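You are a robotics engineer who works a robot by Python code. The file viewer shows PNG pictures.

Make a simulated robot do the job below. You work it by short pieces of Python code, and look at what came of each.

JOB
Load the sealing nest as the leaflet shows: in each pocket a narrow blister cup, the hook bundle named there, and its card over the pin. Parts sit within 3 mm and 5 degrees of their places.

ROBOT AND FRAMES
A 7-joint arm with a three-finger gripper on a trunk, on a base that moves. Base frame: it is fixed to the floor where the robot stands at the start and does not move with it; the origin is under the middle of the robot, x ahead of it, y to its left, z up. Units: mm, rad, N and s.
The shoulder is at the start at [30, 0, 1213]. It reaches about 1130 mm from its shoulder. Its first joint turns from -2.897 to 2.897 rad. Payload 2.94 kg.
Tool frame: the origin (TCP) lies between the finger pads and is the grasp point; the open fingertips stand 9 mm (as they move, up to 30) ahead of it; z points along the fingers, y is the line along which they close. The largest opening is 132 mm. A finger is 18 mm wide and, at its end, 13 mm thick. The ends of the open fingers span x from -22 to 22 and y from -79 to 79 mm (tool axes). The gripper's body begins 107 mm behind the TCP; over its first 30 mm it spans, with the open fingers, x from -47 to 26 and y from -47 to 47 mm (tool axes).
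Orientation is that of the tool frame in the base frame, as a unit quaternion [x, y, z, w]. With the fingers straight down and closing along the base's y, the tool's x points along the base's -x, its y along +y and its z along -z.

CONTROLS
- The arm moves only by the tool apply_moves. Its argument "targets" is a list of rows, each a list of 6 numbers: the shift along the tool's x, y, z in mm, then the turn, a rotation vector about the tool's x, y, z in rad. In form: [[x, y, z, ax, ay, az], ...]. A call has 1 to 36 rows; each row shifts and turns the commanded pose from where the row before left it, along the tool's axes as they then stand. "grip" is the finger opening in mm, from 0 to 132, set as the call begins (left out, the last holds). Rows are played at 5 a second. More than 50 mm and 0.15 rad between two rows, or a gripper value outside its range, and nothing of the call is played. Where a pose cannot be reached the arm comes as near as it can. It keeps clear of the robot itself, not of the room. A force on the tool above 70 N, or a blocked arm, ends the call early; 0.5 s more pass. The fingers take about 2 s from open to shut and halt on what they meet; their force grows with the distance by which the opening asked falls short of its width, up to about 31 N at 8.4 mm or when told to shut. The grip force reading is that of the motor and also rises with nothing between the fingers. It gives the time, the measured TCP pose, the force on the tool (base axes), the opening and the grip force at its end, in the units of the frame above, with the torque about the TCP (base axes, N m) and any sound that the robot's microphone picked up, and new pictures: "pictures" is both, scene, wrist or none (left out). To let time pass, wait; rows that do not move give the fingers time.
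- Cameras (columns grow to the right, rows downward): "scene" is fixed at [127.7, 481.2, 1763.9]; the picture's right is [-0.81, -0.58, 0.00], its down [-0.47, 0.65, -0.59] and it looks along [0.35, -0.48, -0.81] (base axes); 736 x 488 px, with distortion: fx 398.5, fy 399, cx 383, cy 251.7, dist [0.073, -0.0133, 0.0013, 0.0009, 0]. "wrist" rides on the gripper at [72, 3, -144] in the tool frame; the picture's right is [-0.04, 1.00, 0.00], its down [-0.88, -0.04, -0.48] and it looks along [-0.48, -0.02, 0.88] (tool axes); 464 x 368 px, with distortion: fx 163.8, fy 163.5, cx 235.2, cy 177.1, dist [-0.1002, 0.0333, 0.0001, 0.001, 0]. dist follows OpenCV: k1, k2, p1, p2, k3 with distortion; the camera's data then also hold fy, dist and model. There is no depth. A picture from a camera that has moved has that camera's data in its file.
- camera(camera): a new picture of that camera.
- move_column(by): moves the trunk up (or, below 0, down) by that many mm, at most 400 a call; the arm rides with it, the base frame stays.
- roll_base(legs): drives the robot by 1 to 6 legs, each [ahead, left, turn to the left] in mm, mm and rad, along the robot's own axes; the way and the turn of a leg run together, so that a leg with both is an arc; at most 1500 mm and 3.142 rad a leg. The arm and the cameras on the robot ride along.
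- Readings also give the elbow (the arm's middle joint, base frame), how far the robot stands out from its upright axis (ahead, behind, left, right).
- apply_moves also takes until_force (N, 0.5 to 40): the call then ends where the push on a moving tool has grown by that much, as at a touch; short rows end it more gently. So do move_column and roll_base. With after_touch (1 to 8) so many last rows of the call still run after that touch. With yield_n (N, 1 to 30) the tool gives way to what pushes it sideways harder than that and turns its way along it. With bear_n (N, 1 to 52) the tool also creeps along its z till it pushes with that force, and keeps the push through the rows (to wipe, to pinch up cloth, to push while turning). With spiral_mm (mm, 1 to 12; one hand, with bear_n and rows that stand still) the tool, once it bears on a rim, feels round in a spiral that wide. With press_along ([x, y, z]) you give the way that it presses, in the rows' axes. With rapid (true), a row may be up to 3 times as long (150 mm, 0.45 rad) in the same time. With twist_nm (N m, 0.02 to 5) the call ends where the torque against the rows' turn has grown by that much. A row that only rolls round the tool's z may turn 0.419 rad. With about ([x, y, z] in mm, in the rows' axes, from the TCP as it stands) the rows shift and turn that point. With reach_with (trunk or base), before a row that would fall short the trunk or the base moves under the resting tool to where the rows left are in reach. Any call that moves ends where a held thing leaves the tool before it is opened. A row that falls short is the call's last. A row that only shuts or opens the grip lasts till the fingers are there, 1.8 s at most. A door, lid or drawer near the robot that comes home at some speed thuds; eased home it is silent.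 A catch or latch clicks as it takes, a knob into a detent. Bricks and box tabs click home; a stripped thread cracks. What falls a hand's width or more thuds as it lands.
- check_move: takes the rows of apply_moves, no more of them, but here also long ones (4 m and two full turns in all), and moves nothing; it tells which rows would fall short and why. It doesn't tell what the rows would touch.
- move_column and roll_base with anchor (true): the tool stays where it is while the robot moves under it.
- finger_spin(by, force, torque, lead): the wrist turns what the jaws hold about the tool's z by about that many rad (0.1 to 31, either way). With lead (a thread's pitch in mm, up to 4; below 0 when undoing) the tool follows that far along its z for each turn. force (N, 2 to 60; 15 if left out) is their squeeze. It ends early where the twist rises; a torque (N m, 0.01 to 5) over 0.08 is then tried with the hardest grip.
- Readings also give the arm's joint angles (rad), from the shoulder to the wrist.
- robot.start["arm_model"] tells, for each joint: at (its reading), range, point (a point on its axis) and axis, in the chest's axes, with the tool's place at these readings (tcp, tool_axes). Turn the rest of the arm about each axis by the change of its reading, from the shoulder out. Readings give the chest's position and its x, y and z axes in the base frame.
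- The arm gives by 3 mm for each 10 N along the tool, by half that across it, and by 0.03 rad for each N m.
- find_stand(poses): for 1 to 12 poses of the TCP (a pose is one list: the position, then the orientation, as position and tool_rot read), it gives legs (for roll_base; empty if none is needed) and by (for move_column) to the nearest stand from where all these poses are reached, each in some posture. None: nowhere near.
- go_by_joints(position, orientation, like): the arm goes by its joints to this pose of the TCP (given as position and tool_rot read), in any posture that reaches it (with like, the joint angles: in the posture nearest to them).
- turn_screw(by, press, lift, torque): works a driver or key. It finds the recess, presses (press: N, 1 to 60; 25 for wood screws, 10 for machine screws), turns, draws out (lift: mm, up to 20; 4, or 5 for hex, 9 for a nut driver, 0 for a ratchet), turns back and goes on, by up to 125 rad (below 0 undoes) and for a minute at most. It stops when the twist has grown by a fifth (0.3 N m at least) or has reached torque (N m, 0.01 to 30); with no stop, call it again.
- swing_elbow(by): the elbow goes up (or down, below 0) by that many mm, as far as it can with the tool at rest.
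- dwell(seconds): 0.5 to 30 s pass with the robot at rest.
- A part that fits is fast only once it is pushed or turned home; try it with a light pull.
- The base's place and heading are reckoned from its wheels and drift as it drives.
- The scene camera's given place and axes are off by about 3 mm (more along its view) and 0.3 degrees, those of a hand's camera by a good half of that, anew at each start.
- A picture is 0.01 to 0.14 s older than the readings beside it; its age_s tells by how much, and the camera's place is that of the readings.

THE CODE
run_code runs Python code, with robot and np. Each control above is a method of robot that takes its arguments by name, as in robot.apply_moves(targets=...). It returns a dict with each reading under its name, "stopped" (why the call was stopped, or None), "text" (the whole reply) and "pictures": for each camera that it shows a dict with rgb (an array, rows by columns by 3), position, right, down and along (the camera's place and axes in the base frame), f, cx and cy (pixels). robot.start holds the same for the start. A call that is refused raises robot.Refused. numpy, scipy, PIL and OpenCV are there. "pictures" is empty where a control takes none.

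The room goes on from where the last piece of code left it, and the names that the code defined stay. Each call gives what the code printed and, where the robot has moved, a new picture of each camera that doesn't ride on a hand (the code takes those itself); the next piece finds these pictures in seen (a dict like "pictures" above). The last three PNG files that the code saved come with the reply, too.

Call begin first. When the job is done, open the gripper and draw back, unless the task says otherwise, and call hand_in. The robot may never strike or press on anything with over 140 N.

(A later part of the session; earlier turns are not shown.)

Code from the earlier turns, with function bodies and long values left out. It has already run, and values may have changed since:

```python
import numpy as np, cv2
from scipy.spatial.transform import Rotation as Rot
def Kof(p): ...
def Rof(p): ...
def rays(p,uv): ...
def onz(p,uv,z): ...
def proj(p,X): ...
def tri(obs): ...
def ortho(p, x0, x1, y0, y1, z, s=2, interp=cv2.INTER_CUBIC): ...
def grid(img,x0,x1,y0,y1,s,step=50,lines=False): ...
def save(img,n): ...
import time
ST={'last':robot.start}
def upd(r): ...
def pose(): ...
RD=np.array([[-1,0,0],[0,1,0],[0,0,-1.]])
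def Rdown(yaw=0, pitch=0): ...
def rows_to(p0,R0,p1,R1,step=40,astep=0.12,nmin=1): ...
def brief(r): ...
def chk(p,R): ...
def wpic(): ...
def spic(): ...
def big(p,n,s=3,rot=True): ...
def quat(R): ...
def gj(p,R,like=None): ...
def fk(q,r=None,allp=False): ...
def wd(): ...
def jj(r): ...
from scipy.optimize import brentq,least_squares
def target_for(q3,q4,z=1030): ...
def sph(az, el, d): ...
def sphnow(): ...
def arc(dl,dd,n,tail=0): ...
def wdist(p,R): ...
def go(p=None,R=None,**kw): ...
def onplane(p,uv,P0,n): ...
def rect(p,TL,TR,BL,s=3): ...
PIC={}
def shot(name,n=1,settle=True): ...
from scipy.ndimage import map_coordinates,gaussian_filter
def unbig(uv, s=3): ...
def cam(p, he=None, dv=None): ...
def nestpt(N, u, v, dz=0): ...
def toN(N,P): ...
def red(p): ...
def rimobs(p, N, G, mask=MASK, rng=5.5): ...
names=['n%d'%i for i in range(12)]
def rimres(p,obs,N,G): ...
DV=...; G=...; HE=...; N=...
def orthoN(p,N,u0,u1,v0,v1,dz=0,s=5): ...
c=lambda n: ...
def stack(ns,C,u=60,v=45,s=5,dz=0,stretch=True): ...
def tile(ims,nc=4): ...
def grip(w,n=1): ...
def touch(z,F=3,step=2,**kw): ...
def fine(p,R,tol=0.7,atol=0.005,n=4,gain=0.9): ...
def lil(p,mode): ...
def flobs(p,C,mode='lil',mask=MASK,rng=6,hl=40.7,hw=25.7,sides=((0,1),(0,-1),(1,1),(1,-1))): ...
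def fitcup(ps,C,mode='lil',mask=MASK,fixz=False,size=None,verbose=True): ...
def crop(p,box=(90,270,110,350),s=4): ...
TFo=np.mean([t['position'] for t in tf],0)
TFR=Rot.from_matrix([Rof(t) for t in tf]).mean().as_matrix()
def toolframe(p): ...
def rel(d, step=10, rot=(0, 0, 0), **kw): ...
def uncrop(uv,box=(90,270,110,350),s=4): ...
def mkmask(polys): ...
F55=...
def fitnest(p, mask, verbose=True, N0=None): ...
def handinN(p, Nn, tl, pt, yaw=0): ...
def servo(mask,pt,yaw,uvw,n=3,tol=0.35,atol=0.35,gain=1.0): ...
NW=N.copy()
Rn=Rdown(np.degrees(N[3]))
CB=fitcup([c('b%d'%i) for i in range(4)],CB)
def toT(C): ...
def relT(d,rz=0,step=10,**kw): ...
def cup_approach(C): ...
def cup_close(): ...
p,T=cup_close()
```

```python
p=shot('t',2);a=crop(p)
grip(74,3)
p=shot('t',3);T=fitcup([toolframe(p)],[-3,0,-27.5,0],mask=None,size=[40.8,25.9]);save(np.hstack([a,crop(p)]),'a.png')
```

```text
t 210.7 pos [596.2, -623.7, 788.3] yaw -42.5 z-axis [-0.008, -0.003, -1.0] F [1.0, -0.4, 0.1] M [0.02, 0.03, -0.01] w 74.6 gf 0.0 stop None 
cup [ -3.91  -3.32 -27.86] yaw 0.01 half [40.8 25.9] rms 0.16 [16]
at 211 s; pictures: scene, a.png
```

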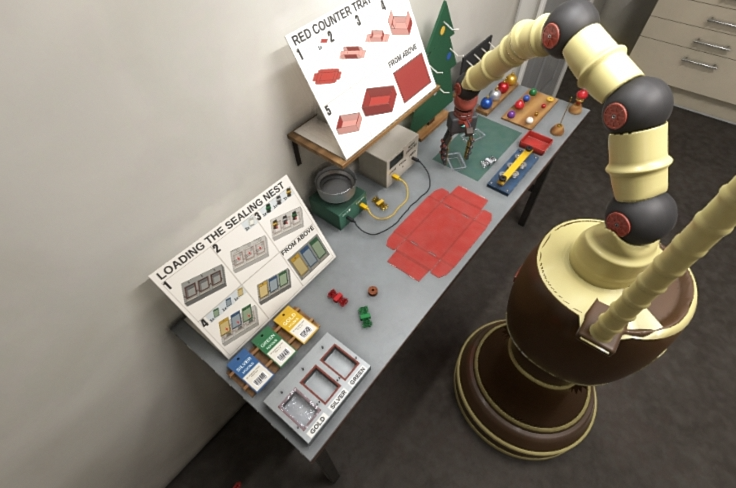

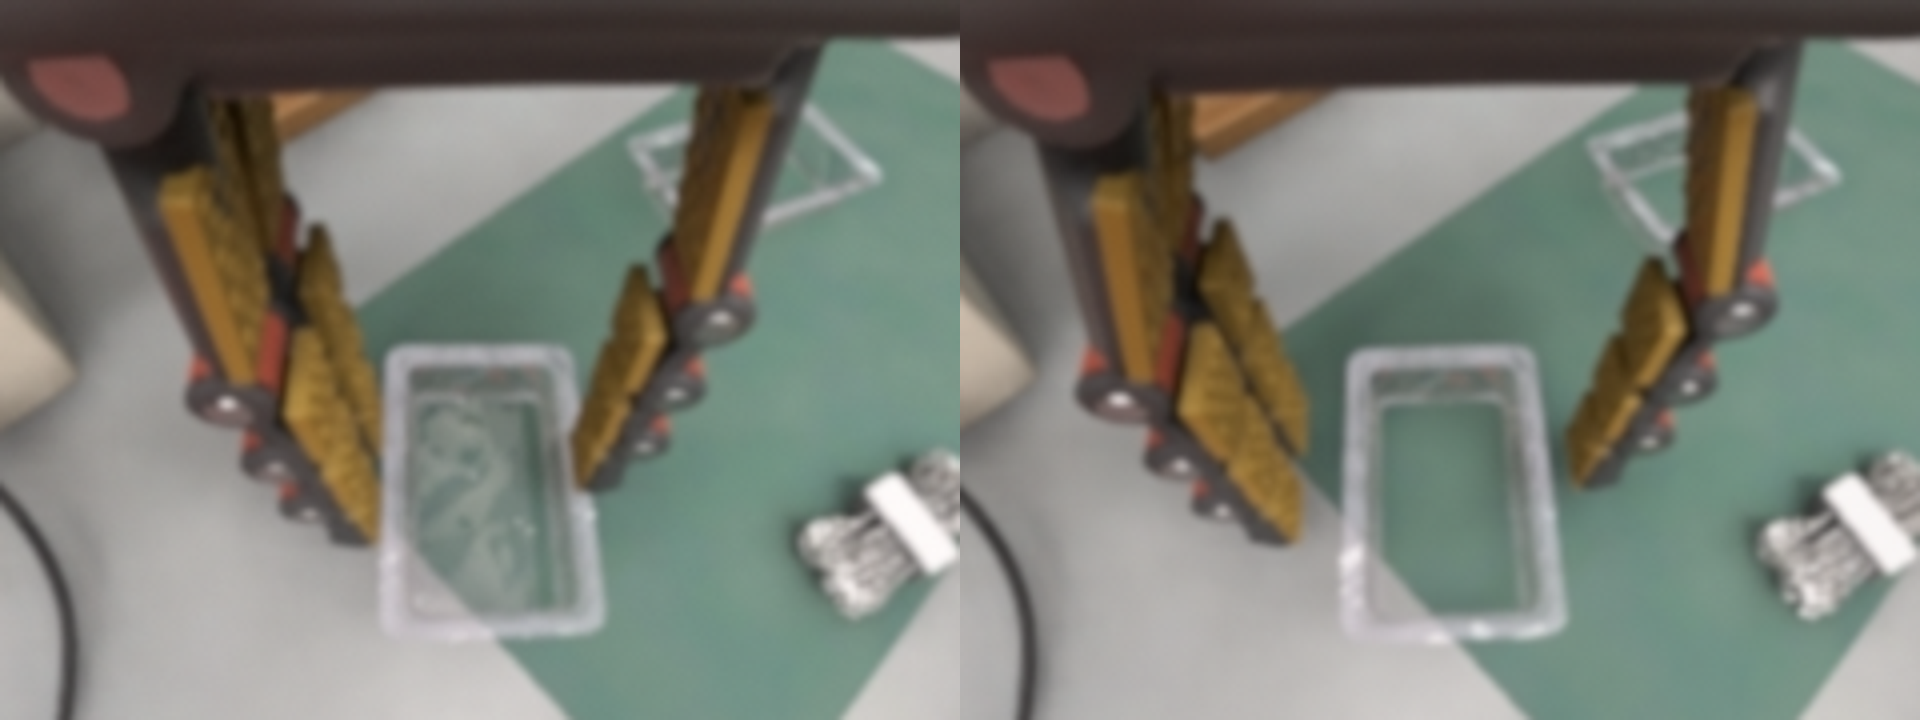

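```python
relT([-1,-3,-4],step=2)
p=shot('t',3);T=fitcup([toolframe(p)],[-3,0,-24,0],mask=None,size=[40.8,25.9]);save(crop(p),'a.png');print(p['tcp'],p['position'])
```

```text
t 212.0 pos [594.9, -624.5, 782.2] yaw -42.5 z-axis [-0.001, 0.003, -1.0] F [-0.4, -0.2, 0.1] M [0.01, -0.01, 0.01] w 74.6 gf 0.1 stop None 
cup [ -3.7   -0.29 -22.37] yaw -0.17 half [40.8 25.9] rms 0.16 [16]
[ 595.  -624.6  782.4] [ 543.2 -575.5  926.7]
at 213 s; pictures: scene, a.png
```

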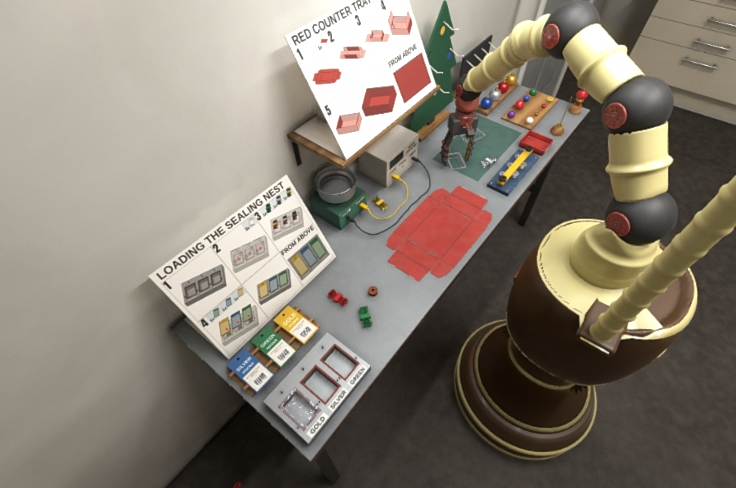

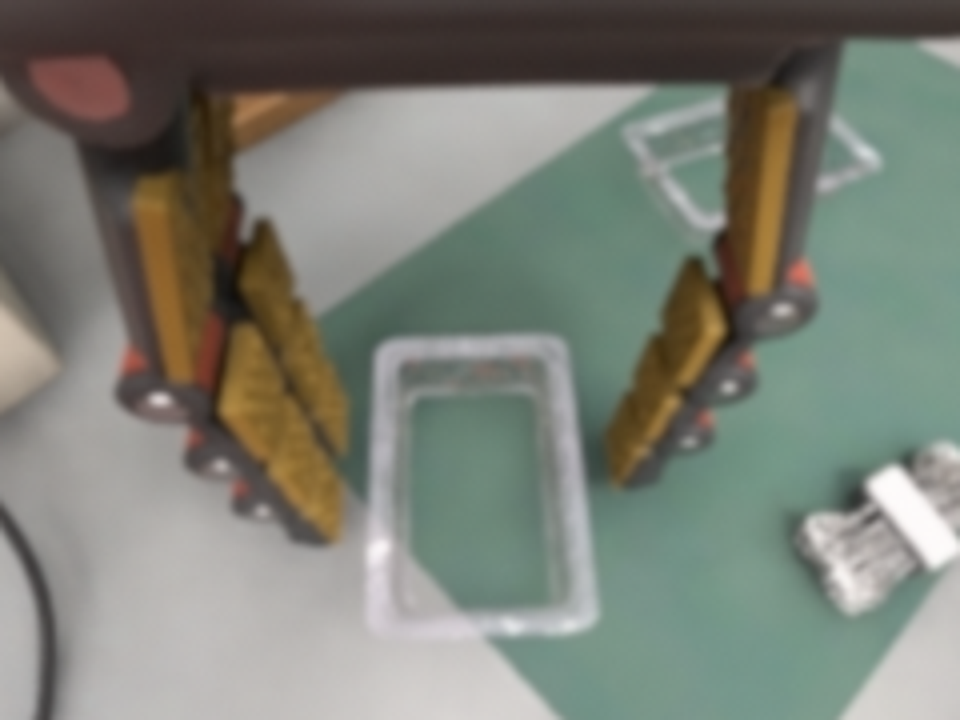

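```python
def cup_close():
    grip(60,2);r=grip(53,3);assert 53.5<r['width']<56.5 and r['grip_force']>3
    rel([0,0,35],step=6)
    p=shot('t',3);T=fitcup([toolframe(p)],[-3,0,-23,0],mask=None,size=[40.8,25.9]);return p,T
p,T=cup_close();save(crop(p),'a.png')
T2=fitcup([toolframe(p)],[-3,0,-24.5,0],mask=None,fixz=True)
```

```text
t 213.7 pos [594.4, -624.4, 782.6] yaw -42.5 z-axis [-0.001, 0.003, -1.0] F [-0.3, -0.9, 0.8] M [0.01, 0.01, -0.02] w 60.3 gf 0.1 stop None 
t 215.0 pos [593.7, -625.0, 781.9] yaw -42.3 z-axis [-0.002, 0.001, -1.0] F [1.1, 0.5, 2.8] M [-0.05, -0.02, 0.02] w 54.7 gf 6.1 stop None 
t 216.4 pos [593.3, -623.9, 817.4] yaw -42.3 z-axis [-0.001, 0.003, -1.0] F [0.5, 0.1, -0.3] M [0.02, 0.02, 0.01] w 54.7 gf 6.7 stop None 
cup [ -1.95  -0.73 -26.67] yaw 0.29 half [40.8 25.9] rms 0.54 [16]
cup [ -2.78  -0.54 -24.5 ] yaw 0.25 half [40.82 24.81] rms 0.28 [16]
at 217 s; pictures: scene, a.png
```

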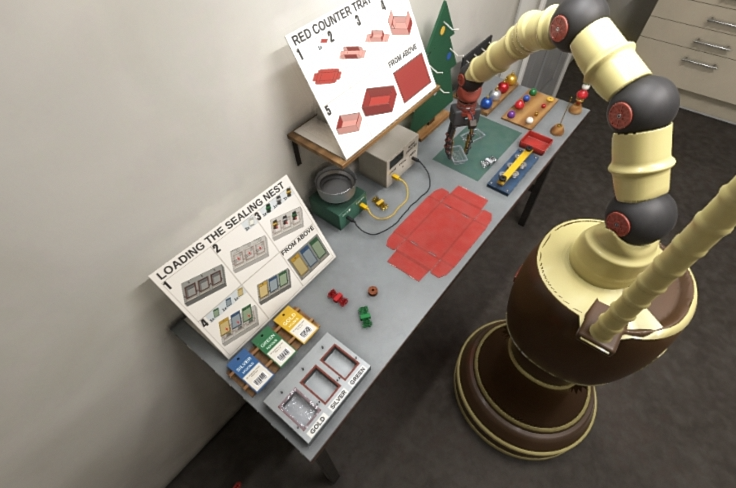

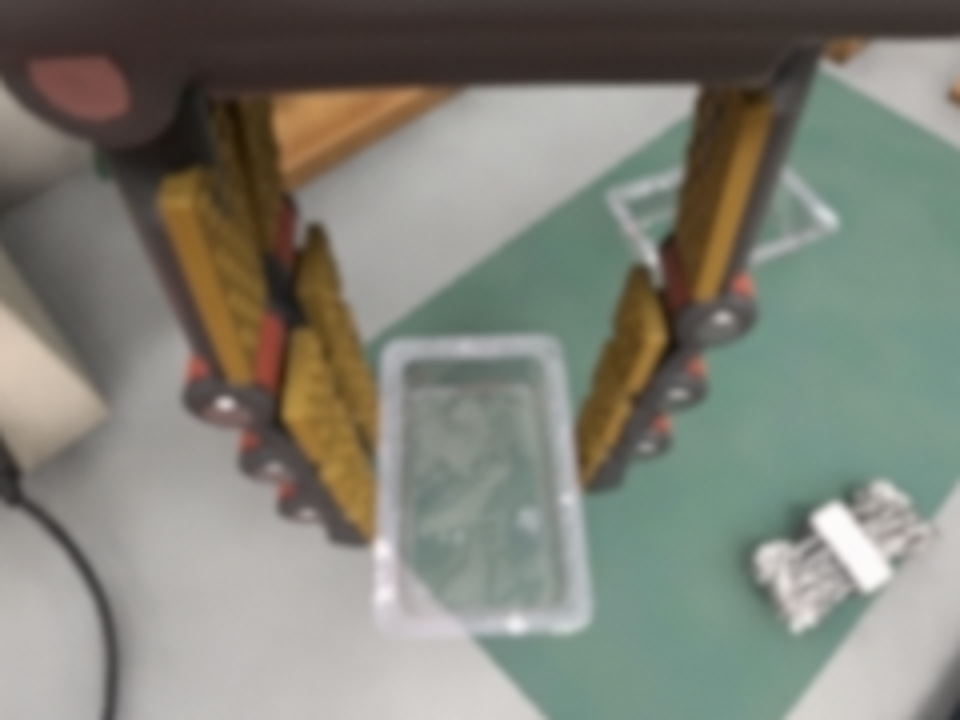

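```python
pt=[-2.8,-0.5,-24.5]
go([540,-560,880],Rdown(-25),step=30)
go([480,0,880],Rn,step=35)
t=nestpt(N,3,.5);go([t[0],t[1],850],Rn,step=30)
go([t[0],t[1],826],Rn,step=10);jj(ST['last'])
p=shot('t',3);big(p,'a.png')
M55cup=mkmask(F55+[[(368,325),(572,322),(604,645),(362,652)]])
Nn,tl=fitnest(p,M55cup);print(handinN(p,Nn,tl,pt))
```

```text
t 218.2 pos [540.4, -559.9, 881.0] yaw -24.8 z-axis [0.005, -0.003, -1.0] F [-0.5, 0.9, 0.2] M [0.03, 0.03, 0.01] w 54.7 gf 6.1 stop None 
t 222.5 pos [480.9, -0.1, 881.5] yaw -2.4 z-axis [-0.002, 0.002, -1.0] F [0.3, -1.0, 0.3] M [-0.01, 0.0, -0.01] w 54.7 gf 6.8 stop None 
t 225.3 pos [453.0, 308.0, 849.1] yaw -1.8 z-axis [0.0, 0.0, -1.0] F [0.7, 0.0, 0.5] M [-0.02, -0.02, 0.01] w 54.7 gf 6.0 stop None 
t 227.0 pos [451.7, 305.4, 825.2] yaw -2.4 z-axis [0.0, 0.0, -1.0] F [0.0, 0.2, -0.4] M [-0.01, -0.01, 0.03] w 54.7 gf 6.6 stop None 
[451.7, 305.4, 825.2] [-0.96, 0.827, 0.358, 0.995, 0.0, 0.956, 1.002] [-8.8, -308.2, 1105.0] 749.8  None
Traceback (most recent call last):
  File "code34", line 20, in <lambda>
    s=least_squares(lambda x:np.r_[rimres(tq(x[4:]),O,x[:4],G)/0.25,x[4:]/0.002],np.r_[Nn,tl],loss='soft_l1',x_scale=[1,1,1,.01,.005,.005]);Nn=s.x[:4];tl=s.x[4:]
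                                   ~~~~~~^^^^^^^^^^^^^^^^^^^^^
  File "code26", line 5, in rimres
    uv=np.array([o[3] for o in obs]);L=toN(N,onz(p,uv,N[2]))
                                             ~~~^^^^^^^^^^^
  File "code2", line 13, in onz
    d=rays(p,uv);o=np.array(p['position'])
  File "code2", line 9, in rays
    n=cv2.undistortPointsIter(uv,Kof(p),np.array(p['dist'],float),None,None,(3,100,1e-9)).reshape(-1,2)
      ~~~~~~~~~~~~~~~~~~~~~~~^^^^^^^^^^^^^^^^^^^^^^^^^^^^^^^^^^^^^^^^^^^^^^^^^^^^^^^^^^^^
cv2.error: OpenCV(4.12.0) /io/opencv/modules/calib3d/src/undistort.dispatch.cpp:347: error: (-215:Assertion failed) CV_IS_MAT(_src) && CV_IS_MAT(_dst) && (_src->rows == 1 || _src->cols == 1) && (_dst->rows == 1 || _dst->cols == 1) && _src->cols + _src->rows - 1 == _dst->rows + _dst->cols - 1 && (CV_MAT_TYPE(_src->type) == CV_32FC2 || CV_MAT_TYPE(_src->type) == CV_64FC2) && (CV_MAT_TYPE(_dst->type) == CV_32FC2 || CV_MAT_TYPE(_dst->type) == CV_64FC2) in function 'cvUndistortPointsInternal'
at 228 s; pictures: scene, a.png
```

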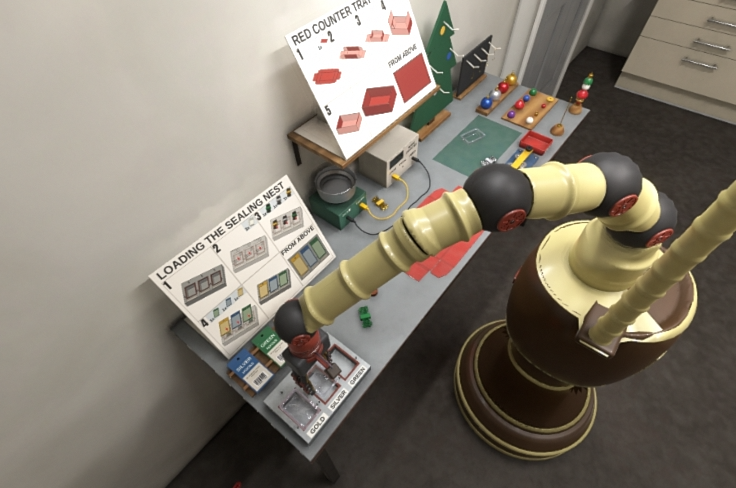

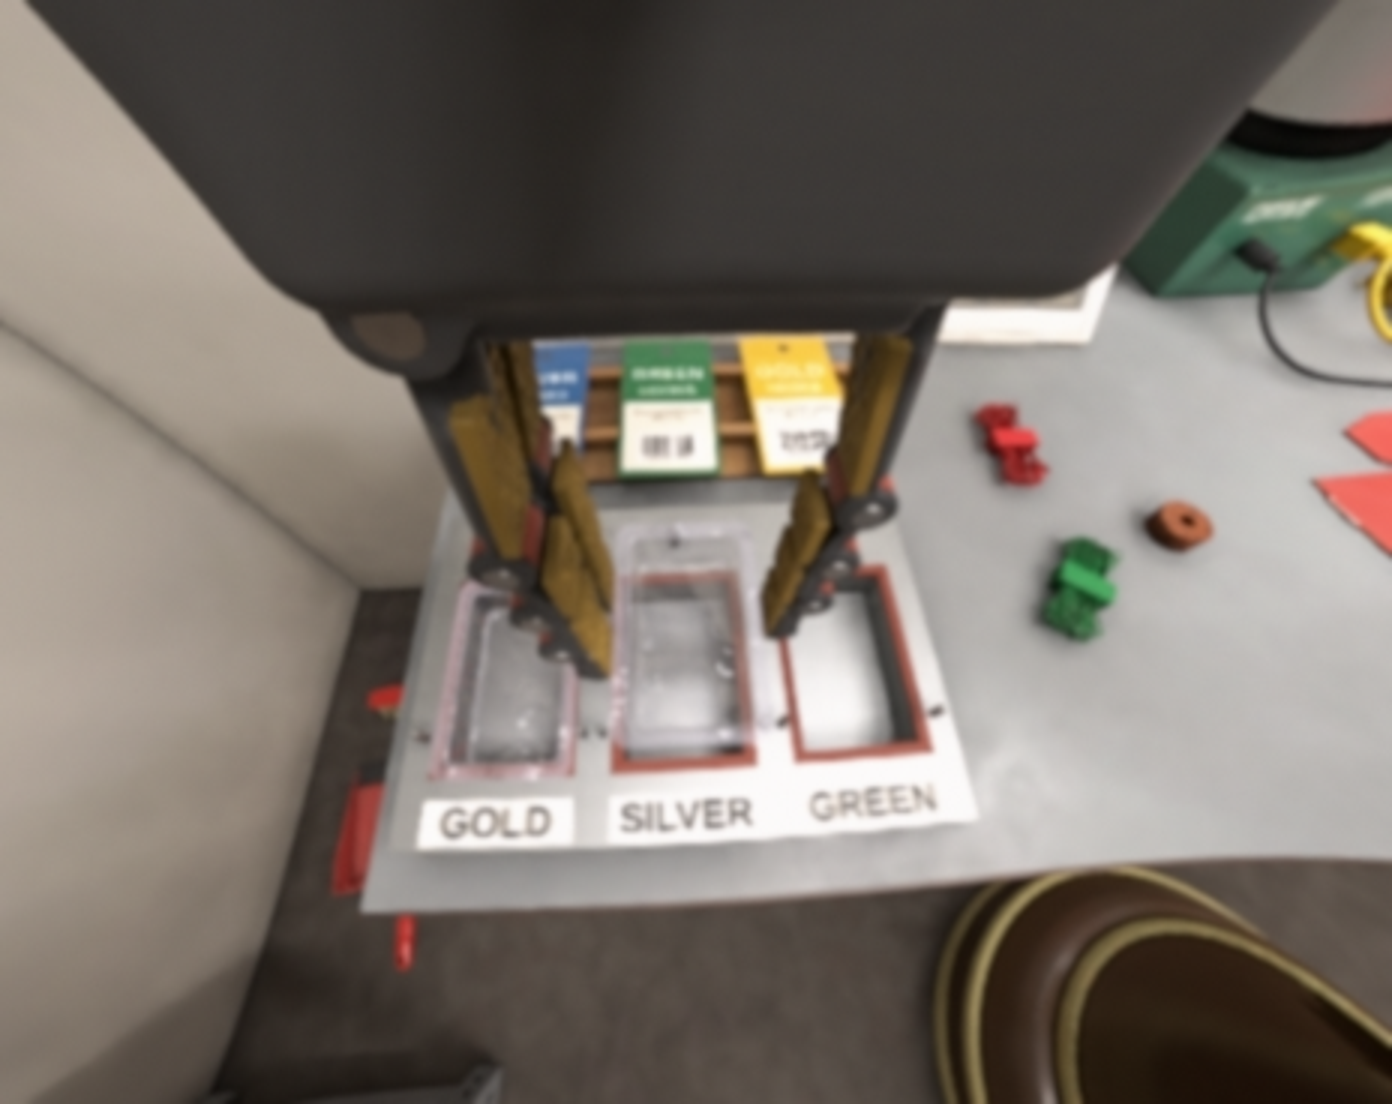

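```python
TS=3
def feat(img):
    f=img.astype(np.float32);g=np.log(f.mean(-1)+10);rd=(f[...,0]-0.5*(f[...,1]+f[...,2]))/(f.mean(-1)+20)
    return g,rd
accg=0;accr=0;wt=0
for i,n in enumerate(names):
    img,m=orthoN(cam(PIC[n],HE,DV[i]),N,-80,95,-125,125,0,TS);g,rd=feat(img);m=cv2.erode(m,np.ones((9,9),np.uint8)).astype(float)
    accg=accg+g*m;accr=accr+rd*m;wt=wt+m
TG=accg/np.maximum(wt,1);TR_=accr/np.maximum(wt,1)
TV,TU=np.meshgrid(np.arange(125,-125,-1/TS),np.arange(95,-80,-1/TS))
def patches(rims=(-1,0,1),labels=(-1,0,1)):
    out=[]
    for k in labels:
        for h in(-1,1):
            sel=(TU>-67)&(TU<-53)&(np.abs(TV-k*71.7-h*12.5)<12.5);sel[1::2]=False;sel[:,1::2]=False
            out.append((0,TU[sel],TV[sel],TG[sel]))
    for k in rims:
        v=TV-k*G[0]
        regs=[(np.abs(TU-sg*G[1])<6)&(np.abs(v-h*11)<11) for sg in(-1,1) for h in(-1,1)]+[(np.abs(v-sg*G[2])<5.5)&(np.abs(TU-h*24)<12) for sg in(-1,1) for h in(-1,0,1)]
        for sel in regs:
            sel=sel.copy();sel[1::2]=False;sel[:,1::2]=False
            out.append((1,TU[sel],TV[sel],TR_[sel]))
    return out
def nz(v):
    v=v-v.mean();return v/(np.linalg.norm(v)+1e-9)
def handcam(p):
    q=dict(p);Q=p['R']@RD.T
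    q['position']=p['tcp']+Q@TFo;q['right'],q['down'],q['along']=(Q@TFR).T;return q
def fitnest(p,mask,verbose=True,N0=None,rims=(-1,0,1),labels=(-1,0,1)):
    q=handcam(p);Nn=np.array(NW if N0 is None else N0,float)
    # coarse: labels
    img,m=orthoN(q,Nn,-95,-25,-125,125,0,TS);g,_=feat(img);hp=lambda a:(a-gaussian_filter(a,3*TS)).astype(np.float32)
    tm=hp(TG)[(95+52)*TS:(95+68)*TS,25*TS:225*TS]
    sc=cv2.matchTemplate(hp(g),tm,cv2.TM_CCOEFF_NORMED);iy,ix=np.unravel_index(sc.argmax(),sc.shape)
    du=(-25-iy/TS)+52;dv=(125-ix/TS)-100;Nn[:3]=nestpt(Nn,du,dv)
    F=[gaussian_filter(x,0.4) for x in feat(p['rgb'])]
    def tq(tl): return cam(q,np.zeros(6),np.r_[0,0,0,tl,0])
    tl=np.zeros(2)
    for it in range(2):
        P=[]
        for ch,U,V,t in patches(rims,labels):
            uv=proj(tq(tl),nestpt(Nn,U,V))
            if uv.min()<2 or uv[:,0].max()>461 or uv[:,1].max()>365: continue
            if map_coordinates(mask,uv[:,::-1].T,order=0).min()==0: continue
            cc=nz(map_coordinates(F[ch],uv[:,::-1].T,order=1))@nz(t)
            if cc>(0.3 if it==0 else 0.75): P.append((ch,U,V,nz(t)))
        def f(x):
            qq=tq(x[4:]);r=[]
            for ch,U,V,t in P:
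                uv=proj(qq,nestpt(x[:4],U,V));r.append((nz(map_coordinates(F[ch],uv[:,::-1].T,order=1))-t)*(8 if ch==0 else 5))
            return np.concatenate(r+[x[4:]/0.002])
        s=least_squares(f,np.r_[Nn,tl],x_scale=[1,1,1,.01,.005,.005],diff_step=None,jac=lambda x:np.array([(f(x+d)-f(x-d))/(2*d.max()) for d in np.diag([.15,.15,.3,.002,.001,.001])]).T,max_nfev=15);Nn=s.x[:4];tl=s.x[4:]
    if verbose: print('nest',Nn[:3],'yaw %.2f'%np.degrees(Nn[3]),'tilt',tl*1000,'patches',sum(1 for x in P if x[0]==0),sum(1 for x in P if x[0]==1),'score %.2f'%sc.max())
    return Nn,tl
t0=time.time()
Nn,tl=fitnest(p,M55cup);print(handinN(p,Nn,tl,pt),time.time()-t0)
Nn,tl=fitnest(p,M55cup,rims=());print(handinN(p,Nn,tl,pt))
NW=Nn.copy()
img,m=orthoN(cam(handcam(p),np.zeros(6),np.r_[0,0,0,tl,0]),Nn,-80,95,-125,125,0,5);save(grid(img,-80,95,-125,125,5,10),'a.png')
```

```text
nest [444.8  308.93 766.82] yaw -1.90 tilt [-0.78 -0.12] patches 6 9 score 0.94
(array([ 4.4 , -3.58, 33.78]), np.float64(-0.5073151670637337)) 1.325878381729126
nest [444.83 308.93 766.99] yaw -1.88 tilt [-0.3   0.02] patches 6 0 score 0.94
(array([ 4.37, -3.58, 33.61]), np.float64(-0.5217112793300904))
at 228 s; pictures: a.png
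```

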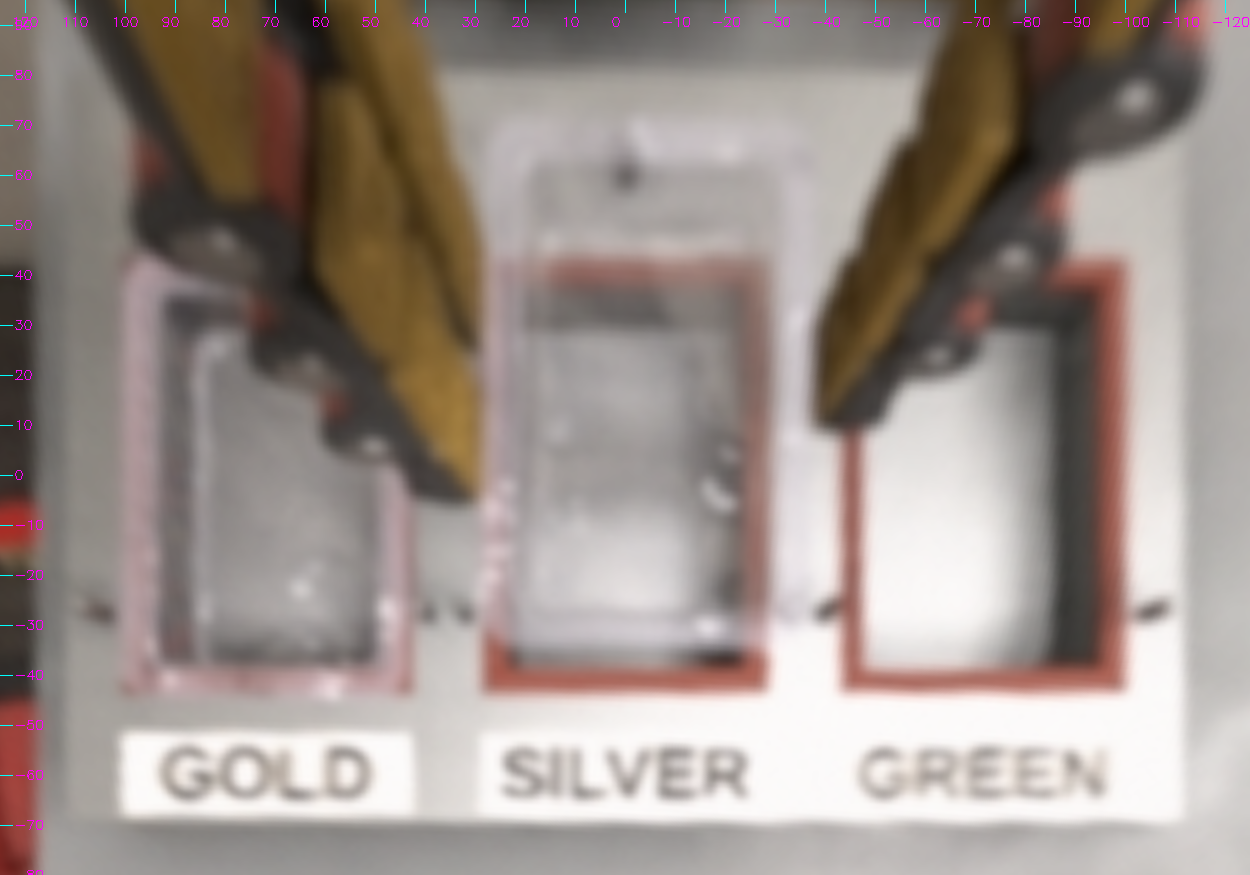

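```python
def cup_place(k,pt,yaw=0):
    p,L=servo(M55cup,pt,yaw,[0,k*71.7,26],n=4,tol=0.45)
    assert np.abs(L[:2]-[0,k*71.7]).max()<0.9
    r=rel([0,0,-12],step=2,until_force=2.5);assert not r['stopped']
    p=shot('t',2);Nn,tl=fitnest(p,M55cup);L,a=handinN(p,Nn,tl,pt);print(L,a);a=crop(p)
    r=rel([0,0,-12],step=1.5,until_force=2.5)
    p=shot('t',2);Nn,tl=fitnest(p,M55cup);L,_=handinN(p,Nn,tl,pt);print(L,ST['last'].get('mean force'))
    save(np.hstack([a,crop(p)]),'a.png')
cup_place(0,pt,np.radians(.2))
```

```text
nest [444.82 308.92 766.82] yaw -1.90 tilt [-0.7  -0.14] patches 6 9 score 0.96
   at [ 4.39 -3.58 33.78] yaw -0.31
nest [444.8  308.27 766.98] yaw -1.94 tilt [ 0.1  -0.08] patches 6 10 score 0.95
   at [ 0.42  0.45 25.73] yaw 0.19
t 231.0 pos [447.7, 309.5, 805.1] yaw -1.9 z-axis [-0.002, -0.004, -1.0] F [-0.9, 0.0, 0.0] M [-0.04, -0.01, -0.01] w 54.7 gf 6.5 stop None 
nest [444.05 308.67 767.13] yaw -1.90 tilt [0.02 0.24] patches 6 10 score 0.94
[ 0.57  0.25 13.48] -0.04704830825986791
t 233.5 pos [446.9, 309.4, 797.5] yaw -1.9 z-axis [-0.002, -0.002, -1.0] F [0.5, 0.5, 0.9] M [0.01, 0.03, -0.03] w 54.7 gf 6.4 stop stopped in row 7: the force on the tool changed by as much as was asked; the commanded pose now lies on the row's line, as far along as the tool got 
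nest [444.56 308.62 767.58] yaw -1.91 tilt [-0.18  0.35] patches 6 10 score 0.93
[-0.54  0.3   5.52] [0.01, -0.29, 0.21]
at 234 s; pictures: scene, a.png
```

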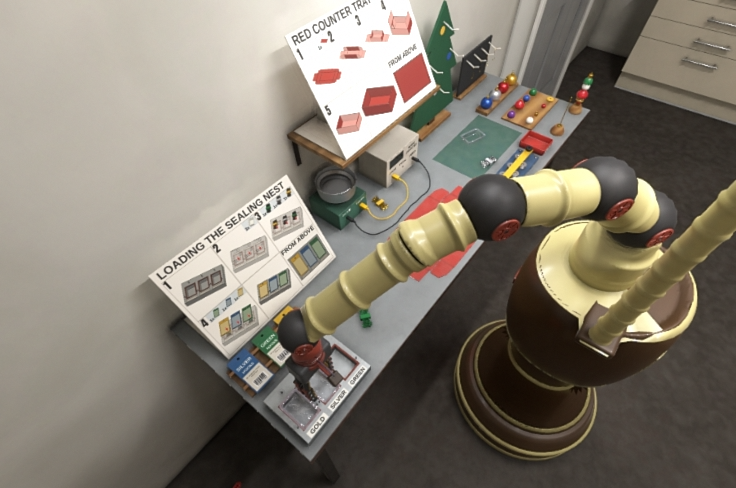

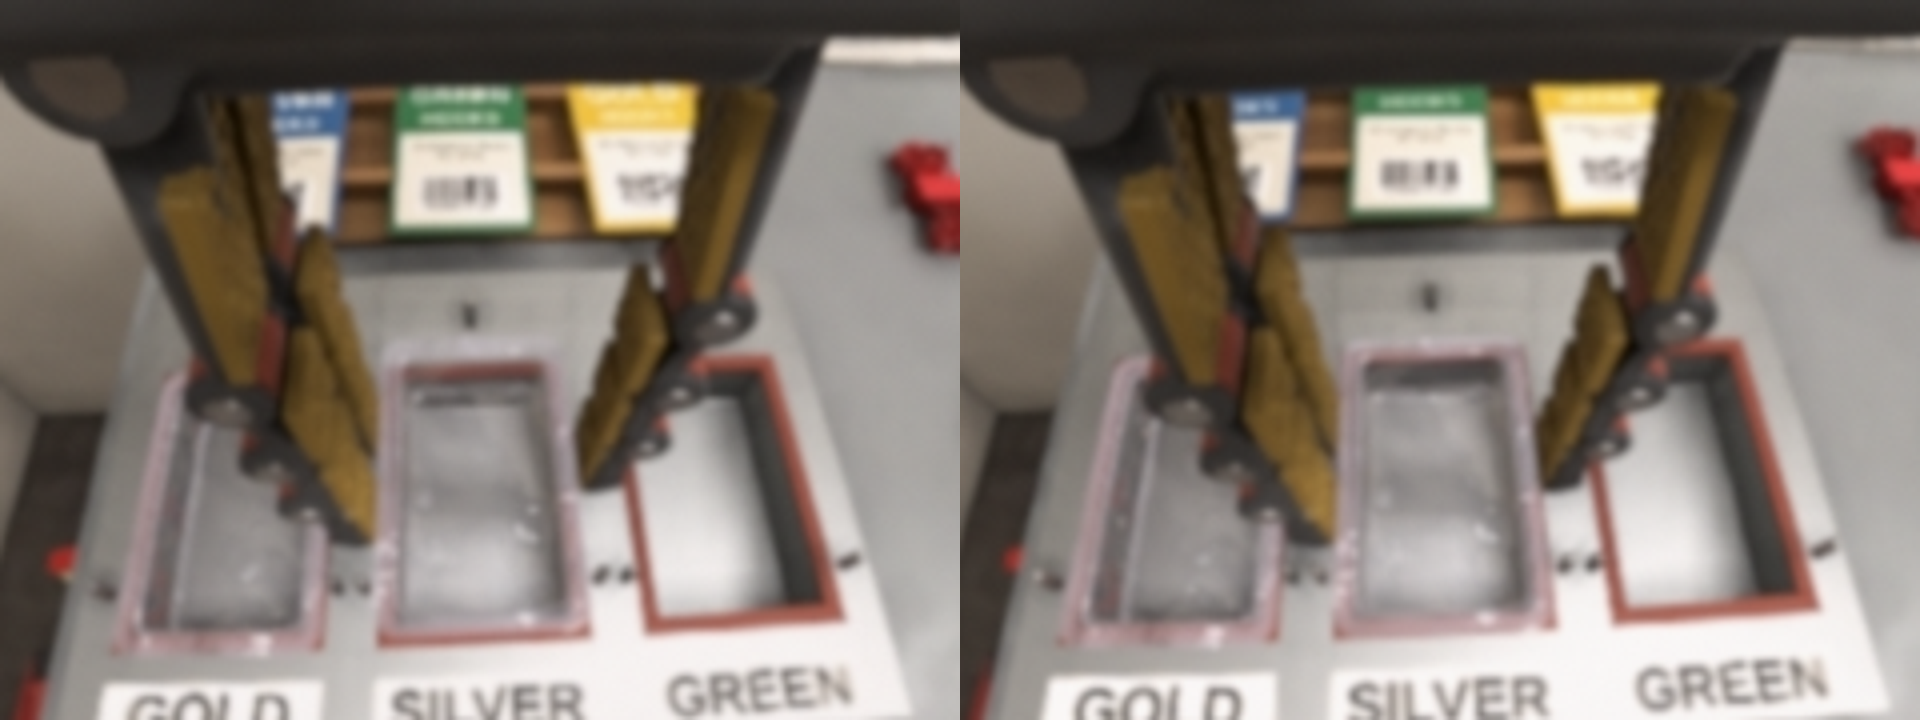

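```python
def cup_release():
    rel([0,0,1.8]);grip(61,3)
    rel([0,0,30],step=5);grip(132,2)
    p=shot('t',3);return p
p=cup_release();save(crop(p,(110,300,100,360)),'a.png')
go([450,300,880],Rn)
go([480,-100,890],Rdown(-30),step=45)
go([540,-600,880],Rdown(-80),step=45)
go([605,-775,825],Rdown(-110));jj(ST['last'])
p=shot('c0',3);big(p,'b.png')
CC=fitcup([c('c0')],[610,-790,759,np.radians(-110)],fixz=True)
```

```text
t 234.7 pos [447.4, 309.2, 799.5] yaw -1.9 z-axis [-0.002, -0.002, -1.0] F [-0.2, 0.2, 0.4] M [-0.02, 0.0, -0.02] w 54.7 gf 6.1 stop None 
t 235.6 pos [447.6, 308.8, 799.2] yaw -1.9 z-axis [-0.002, -0.004, -1.0] F [-0.6, 0.0, 0.5] M [-0.05, -0.01, -0.02] w 61.2 gf 0.1 stop None 
t 237.4 pos [448.7, 309.8, 830.0] yaw -1.9 z-axis [-0.002, -0.004, -1.0] F [0.1, -0.6, 0.6] M [0.02, 0.01, 0.0] w 61.2 gf 0.1 stop None 
t 239.0 pos [448.4, 308.3, 829.6] yaw -1.9 z-axis [-0.0, -0.004, -1.0] F [-0.4, -0.9, 1.0] M [0.01, 0.03, 0.01] w 132.1 gf 0.0 stop None 
t 240.4 pos [449.1, 299.2, 878.9] yaw -2.3 z-axis [-0.002, 0.006, -1.0] F [-0.6, 1.4, -0.3] M [-0.02, -0.01, -0.02] w 132.1 gf 0.1 stop None 
t 242.6 pos [477.5, -100.4, 890.8] yaw -29.9 z-axis [-0.002, 0.007, -1.0] F [-0.4, -0.6, -0.5] M [0.02, 0.0, 0.01] w 132.1 gf 0.1 stop None 
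t 246.2 pos [544.7, -597.6, 882.8] yaw -80.0 z-axis [0.003, -0.003, -1.0] F [-0.4, 0.3, -0.1] M [-0.01, -0.03, -0.02] w 132.1 gf 0.1 stop None 
t 247.8 pos [603.7, -773.6, 826.5] yaw -110.0 z-axis [-0.001, -0.006, -1.0] F [-0.1, -0.2, -0.2] M [0.0, -0.01, -0.01] w 132.1 gf 0.1 stop None 
[603.7, -773.6, 826.5] [0.667, 0.785, 0.387, 1.033, -0.002, 0.93, 1.255] [-7.1, -317.5, 1103.1] 737.5  None
cup [ 612.36 -790.79  759.  ] yaw -110.91 half [40.59 25.72] rms 0.06 [16]
at 248 s; pictures: scene, a.png, b.png
```

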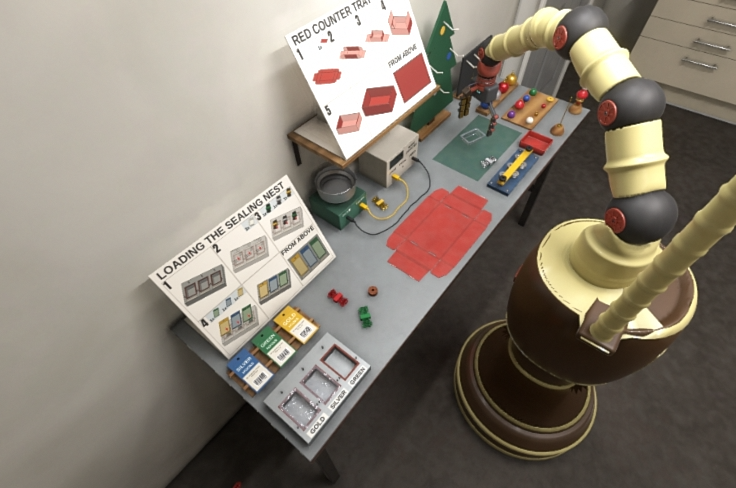

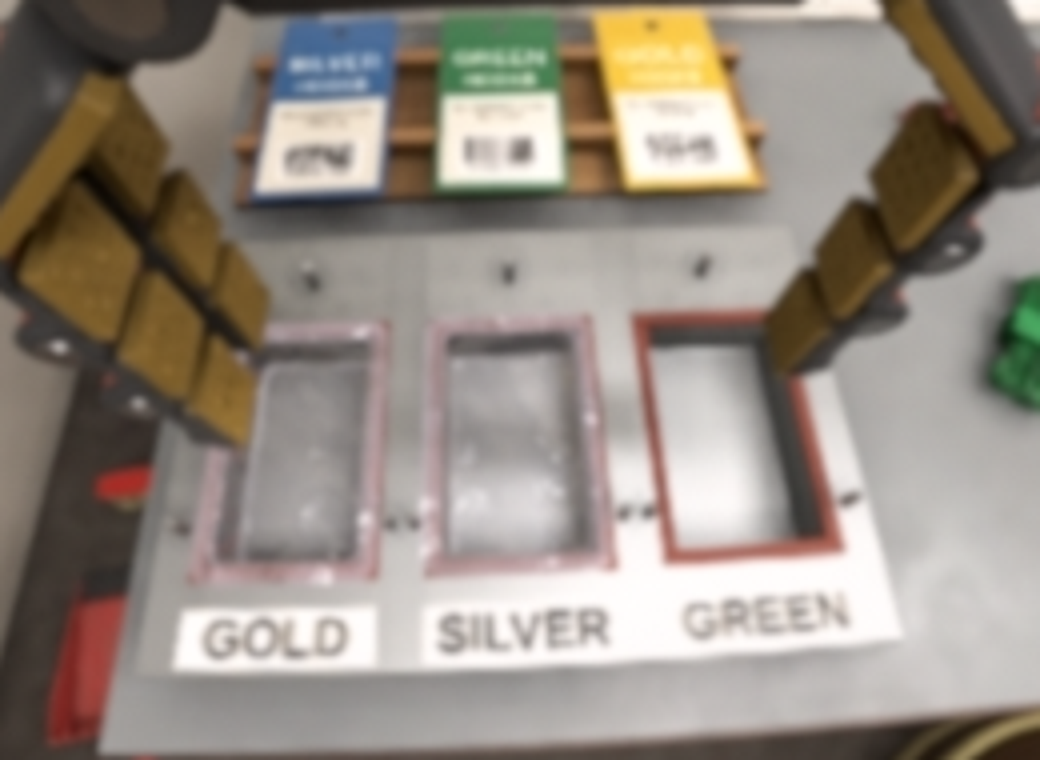

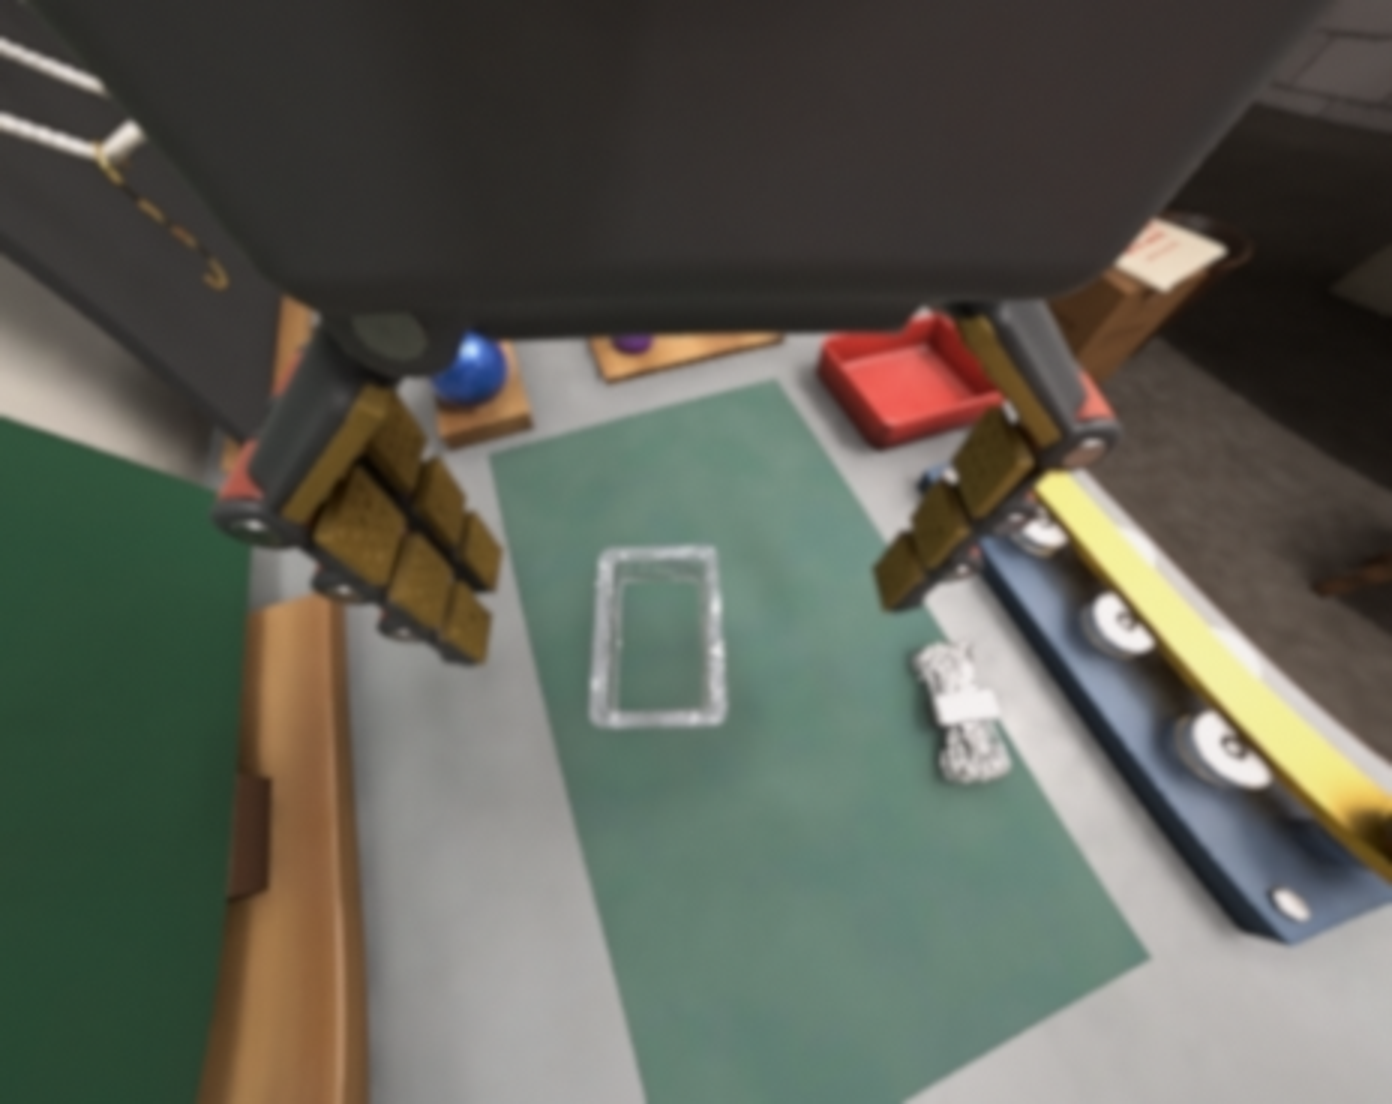

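```python
def cup_approach(C,zt=-23.0):
    yaw=np.degrees(C[3]);pg=nestpt(C,2.5,0)
    grip(76,2)
    go([pg[0],pg[1],802],Rdown(yaw),step=10)
    T=toT(C);T[2]=-42
    for i in range(2):
        p=shot('t',2);T=fitcup([toolframe(p)],T,mask=None,size=[40.8,25.9])
        e=np.array([T[0]+2.7,T[1]+0.3,0]);assert np.abs(e).max()<6
        if np.abs(e).max()<0.9 and abs(T[3])<0.012: break
        relT(e,T[3]);T[:2]-=e[:2];T[3]=0
    dz=T[2]-zt;assert -26<dz<-10
    r=relT([0,0,dz],step=3,until_force=3);assert not r['stopped']
    T[2]=zt;p=shot('t',3);T=fitcup([toolframe(p)],T,mask=None,size=[40.8,25.9]);return p,T
p,T=cup_approach(CC);a=crop(p)
assert -24.5<T[2]<-21 and abs(T[1])<2
p,T=cup_close();save(np.hstack([a,crop(p)]),'a.png')
T2=fitcup([toolframe(p)],[-3,0,-24.5,0],mask=None,fixz=True)
```

```text
t 250.5 pos [603.4, -774.6, 825.7] yaw -110.0 z-axis [-0.004, -0.001, -1.0] F [-1.1, -0.1, 0.4] M [0.0, -0.01, -0.01] w 76.3 gf 0.1 stop None 
t 251.8 pos [612.4, -793.6, 803.4] yaw -110.9 z-axis [0.002, 0.001, -1.0] F [-0.5, 0.1, -0.5] M [0.0, 0.03, -0.03] w 76.3 gf 0.0 stop None 
cup [ -2.56  -3.25 -43.43] yaw 0.10 half [40.8 25.9] rms 0.14 [16]
t 252.8 pos [608.5, -792.8, 804.0] yaw -110.9 z-axis [0.004, 0.001, -1.0] F [-0.4, 0.5, 0.3] M [0.01, 0.03, -0.01] w 76.3 gf 0.1 stop None 
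cup [ -3.35   0.34 -43.43] yaw -0.03 half [40.8 25.9] rms 0.14 [16]
t 255.3 pos [609.2, -793.0, 784.3] yaw -110.9 z-axis [0.002, 0.001, -1.0] F [1.0, 0.1, -1.3] M [-0.02, 0.03, 0.0] w 76.3 gf 0.0 stop None 
cup [ -4.04   0.29 -23.14] yaw -0.11 half [40.8 25.9] rms 0.18 [16]
t 256.8 pos [609.7, -793.2, 784.2] yaw -110.9 z-axis [0.002, 0.001, -1.0] F [0.1, -0.2, 1.2] M [-0.02, 0.0, 0.01] w 60.4 gf 0.0 stop None 
t 258.0 pos [609.0, -793.2, 784.6] yaw -110.9 z-axis [0.007, -0.003, -1.0] F [-0.9, -0.1, 1.7] M [0.0, 0.03, 0.05] w 55.3 gf 5.3 stop None 
t 259.6 pos [610.2, -792.7, 817.7] yaw -110.9 z-axis [0.006, -0.001, -1.0] F [0.0, 0.1, 0.2] M [0.03, 0.0, 0.03] w 55.3 gf 5.2 stop None 
cup [ -3.3   -0.63 -26.2 ] yaw 0.01 half [40.8 25.9] rms 0.38 [16]
cup [ -3.94  -0.51 -24.5 ] yaw 0.03 half [40.87 25.13] rms 0.17 [16]
at 260 s; pictures: scene, a.png
```

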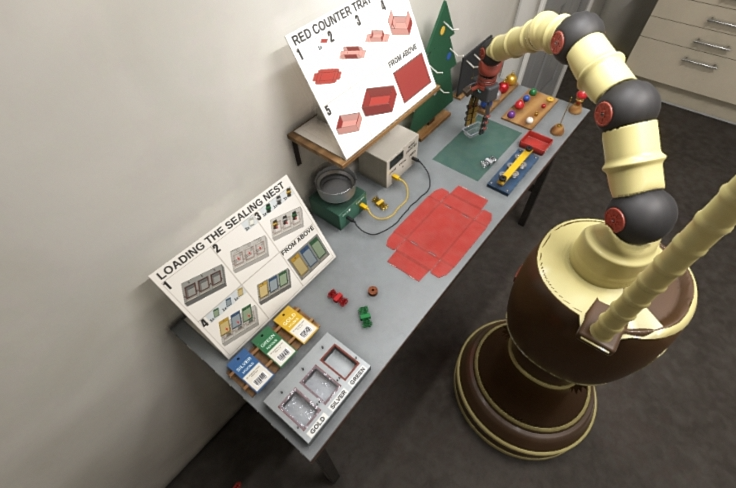

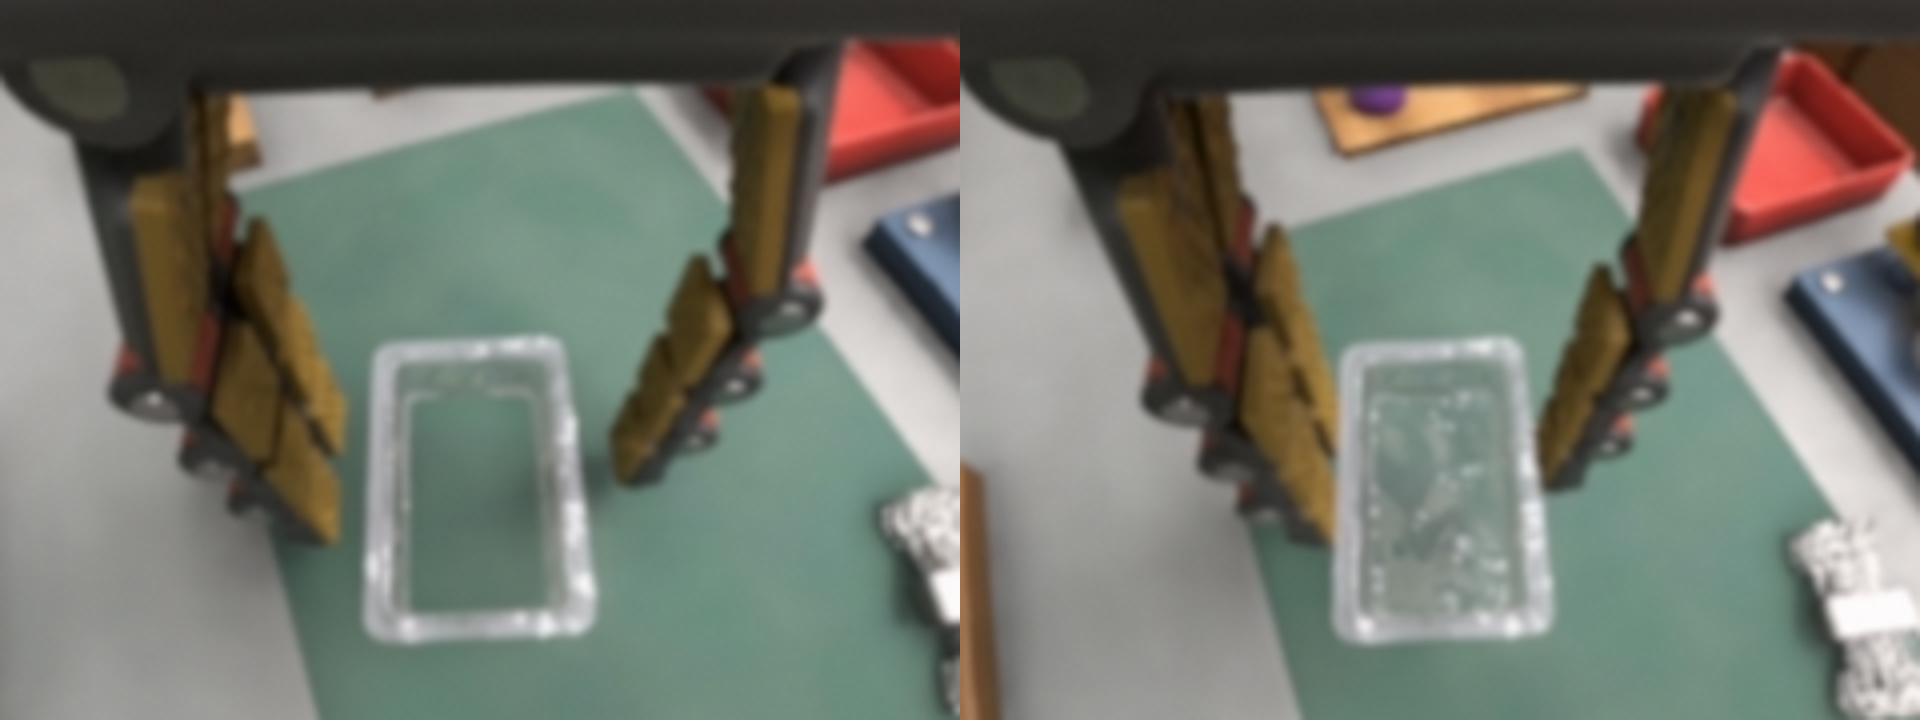

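```python
pt=[-3.9,-0.5,-24.5];Rn=Rdown(np.degrees(NW[3]))
go([560,-720,880],Rdown(-100),step=30)
go([500,-300,890],Rdown(-40),step=35)
go([480,50,880],Rn,step=35)
t=nestpt(NW,4,-71.2);go([t[0],t[1],850],Rn,step=30)
go([t[0],t[1],826],Rn,step=10);jj(ST['last'])
p=shot('t',3);T2=fitcup([toolframe(p)],[-3.9,-.5,-24.5,0],mask=None,fixz=True);save(crop(p),'b.png')
cup_place(-1,pt,0)
```

```text
t 261.4 pos [559.0, -719.7, 880.1] yaw -100.1 z-axis [0.0, 0.0, -1.0] F [-0.1, 0.2, 0.7] M [0.01, 0.0, 0.02] w 55.3 gf 4.8 stop None 
t 265.0 pos [497.4, -300.0, 891.2] yaw -40.0 z-axis [-0.002, 0.001, -1.0] F [0.4, 0.2, -0.6] M [0.02, -0.02, 0.0] w 55.3 gf 4.6 stop None 
t 267.8 pos [478.1, 49.1, 879.4] yaw -1.7 z-axis [0.002, -0.004, -1.0] F [0.2, -0.5, -0.3] M [0.03, -0.01, 0.01] w 55.3 gf 5.1 stop None 
t 269.8 pos [445.4, 238.8, 847.9] yaw -1.8 z-axis [-0.004, -0.004, -1.0] F [-0.6, -0.5, -0.3] M [0.03, -0.02, 0.01] w 55.3 gf 4.4 stop None 
t 271.6 pos [446.3, 235.8, 827.4] yaw -1.8 z-axis [0.002, 0.004, -1.0] F [0.7, -0.6, 0.2] M [-0.02, 0.01, 0.01] w 55.3 gf 4.5 stop None 
[446.3, 235.8, 827.4] [-0.908, 0.649, 0.466, 1.18, -0.002, 0.836, 0.941] [-8.3, -308.7, 1104.0] 691.0  None
cup [ -7.18   0.96 -24.5 ] yaw -0.13 half [43.6  22.28] rms 0.53 [16]
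nest [443.51 307.85 767.63] yaw -1.86 tilt [-1.03  0.44] patches 6 8 score 0.97
   at [  1.36 -72.25  34.96] yaw 0.03
nest [444.75 309.39 768.56] yaw -1.88 tilt [-0.73  0.65] patches 6 8 score 0.94
   at [  0.31 -71.41  25.73] yaw 0.04
t 275.5 pos [447.5, 236.7, 805.2] yaw -1.8 z-axis [0.002, 0.004, -1.0] F [-0.3, -0.8, -0.4] M [0.0, 0.01, 0.0] w 55.3 gf 4.1 stop None 
nest [444.77 308.36 767.27] yaw -1.85 tilt [-0.58  0.67] patches 6 7 score 0.95
[  1.06 -71.85  13.62] 0.012333222014622041
t 278.2 pos [447.6, 237.9, 798.1] yaw -1.8 z-axis [0.002, 0.002, -1.0] F [-0.1, -0.3, 1.0] M [-0.06, 0.02, 0.01] w 55.3 gf 4.6 stop stopped in row 8: the force on the tool changed by as much as was asked; the commanded pose now lies on the row's line, as far along as the tool got 
nest [443.9  309.28 766.71] yaw -1.86 tilt [-1.04  0.72] patches 6 8 score 0.93
[  0.75 -71.8    4.89] [-0.03, -0.28, 0.51]
at 279 s; pictures: scene, b.png, a.png
```

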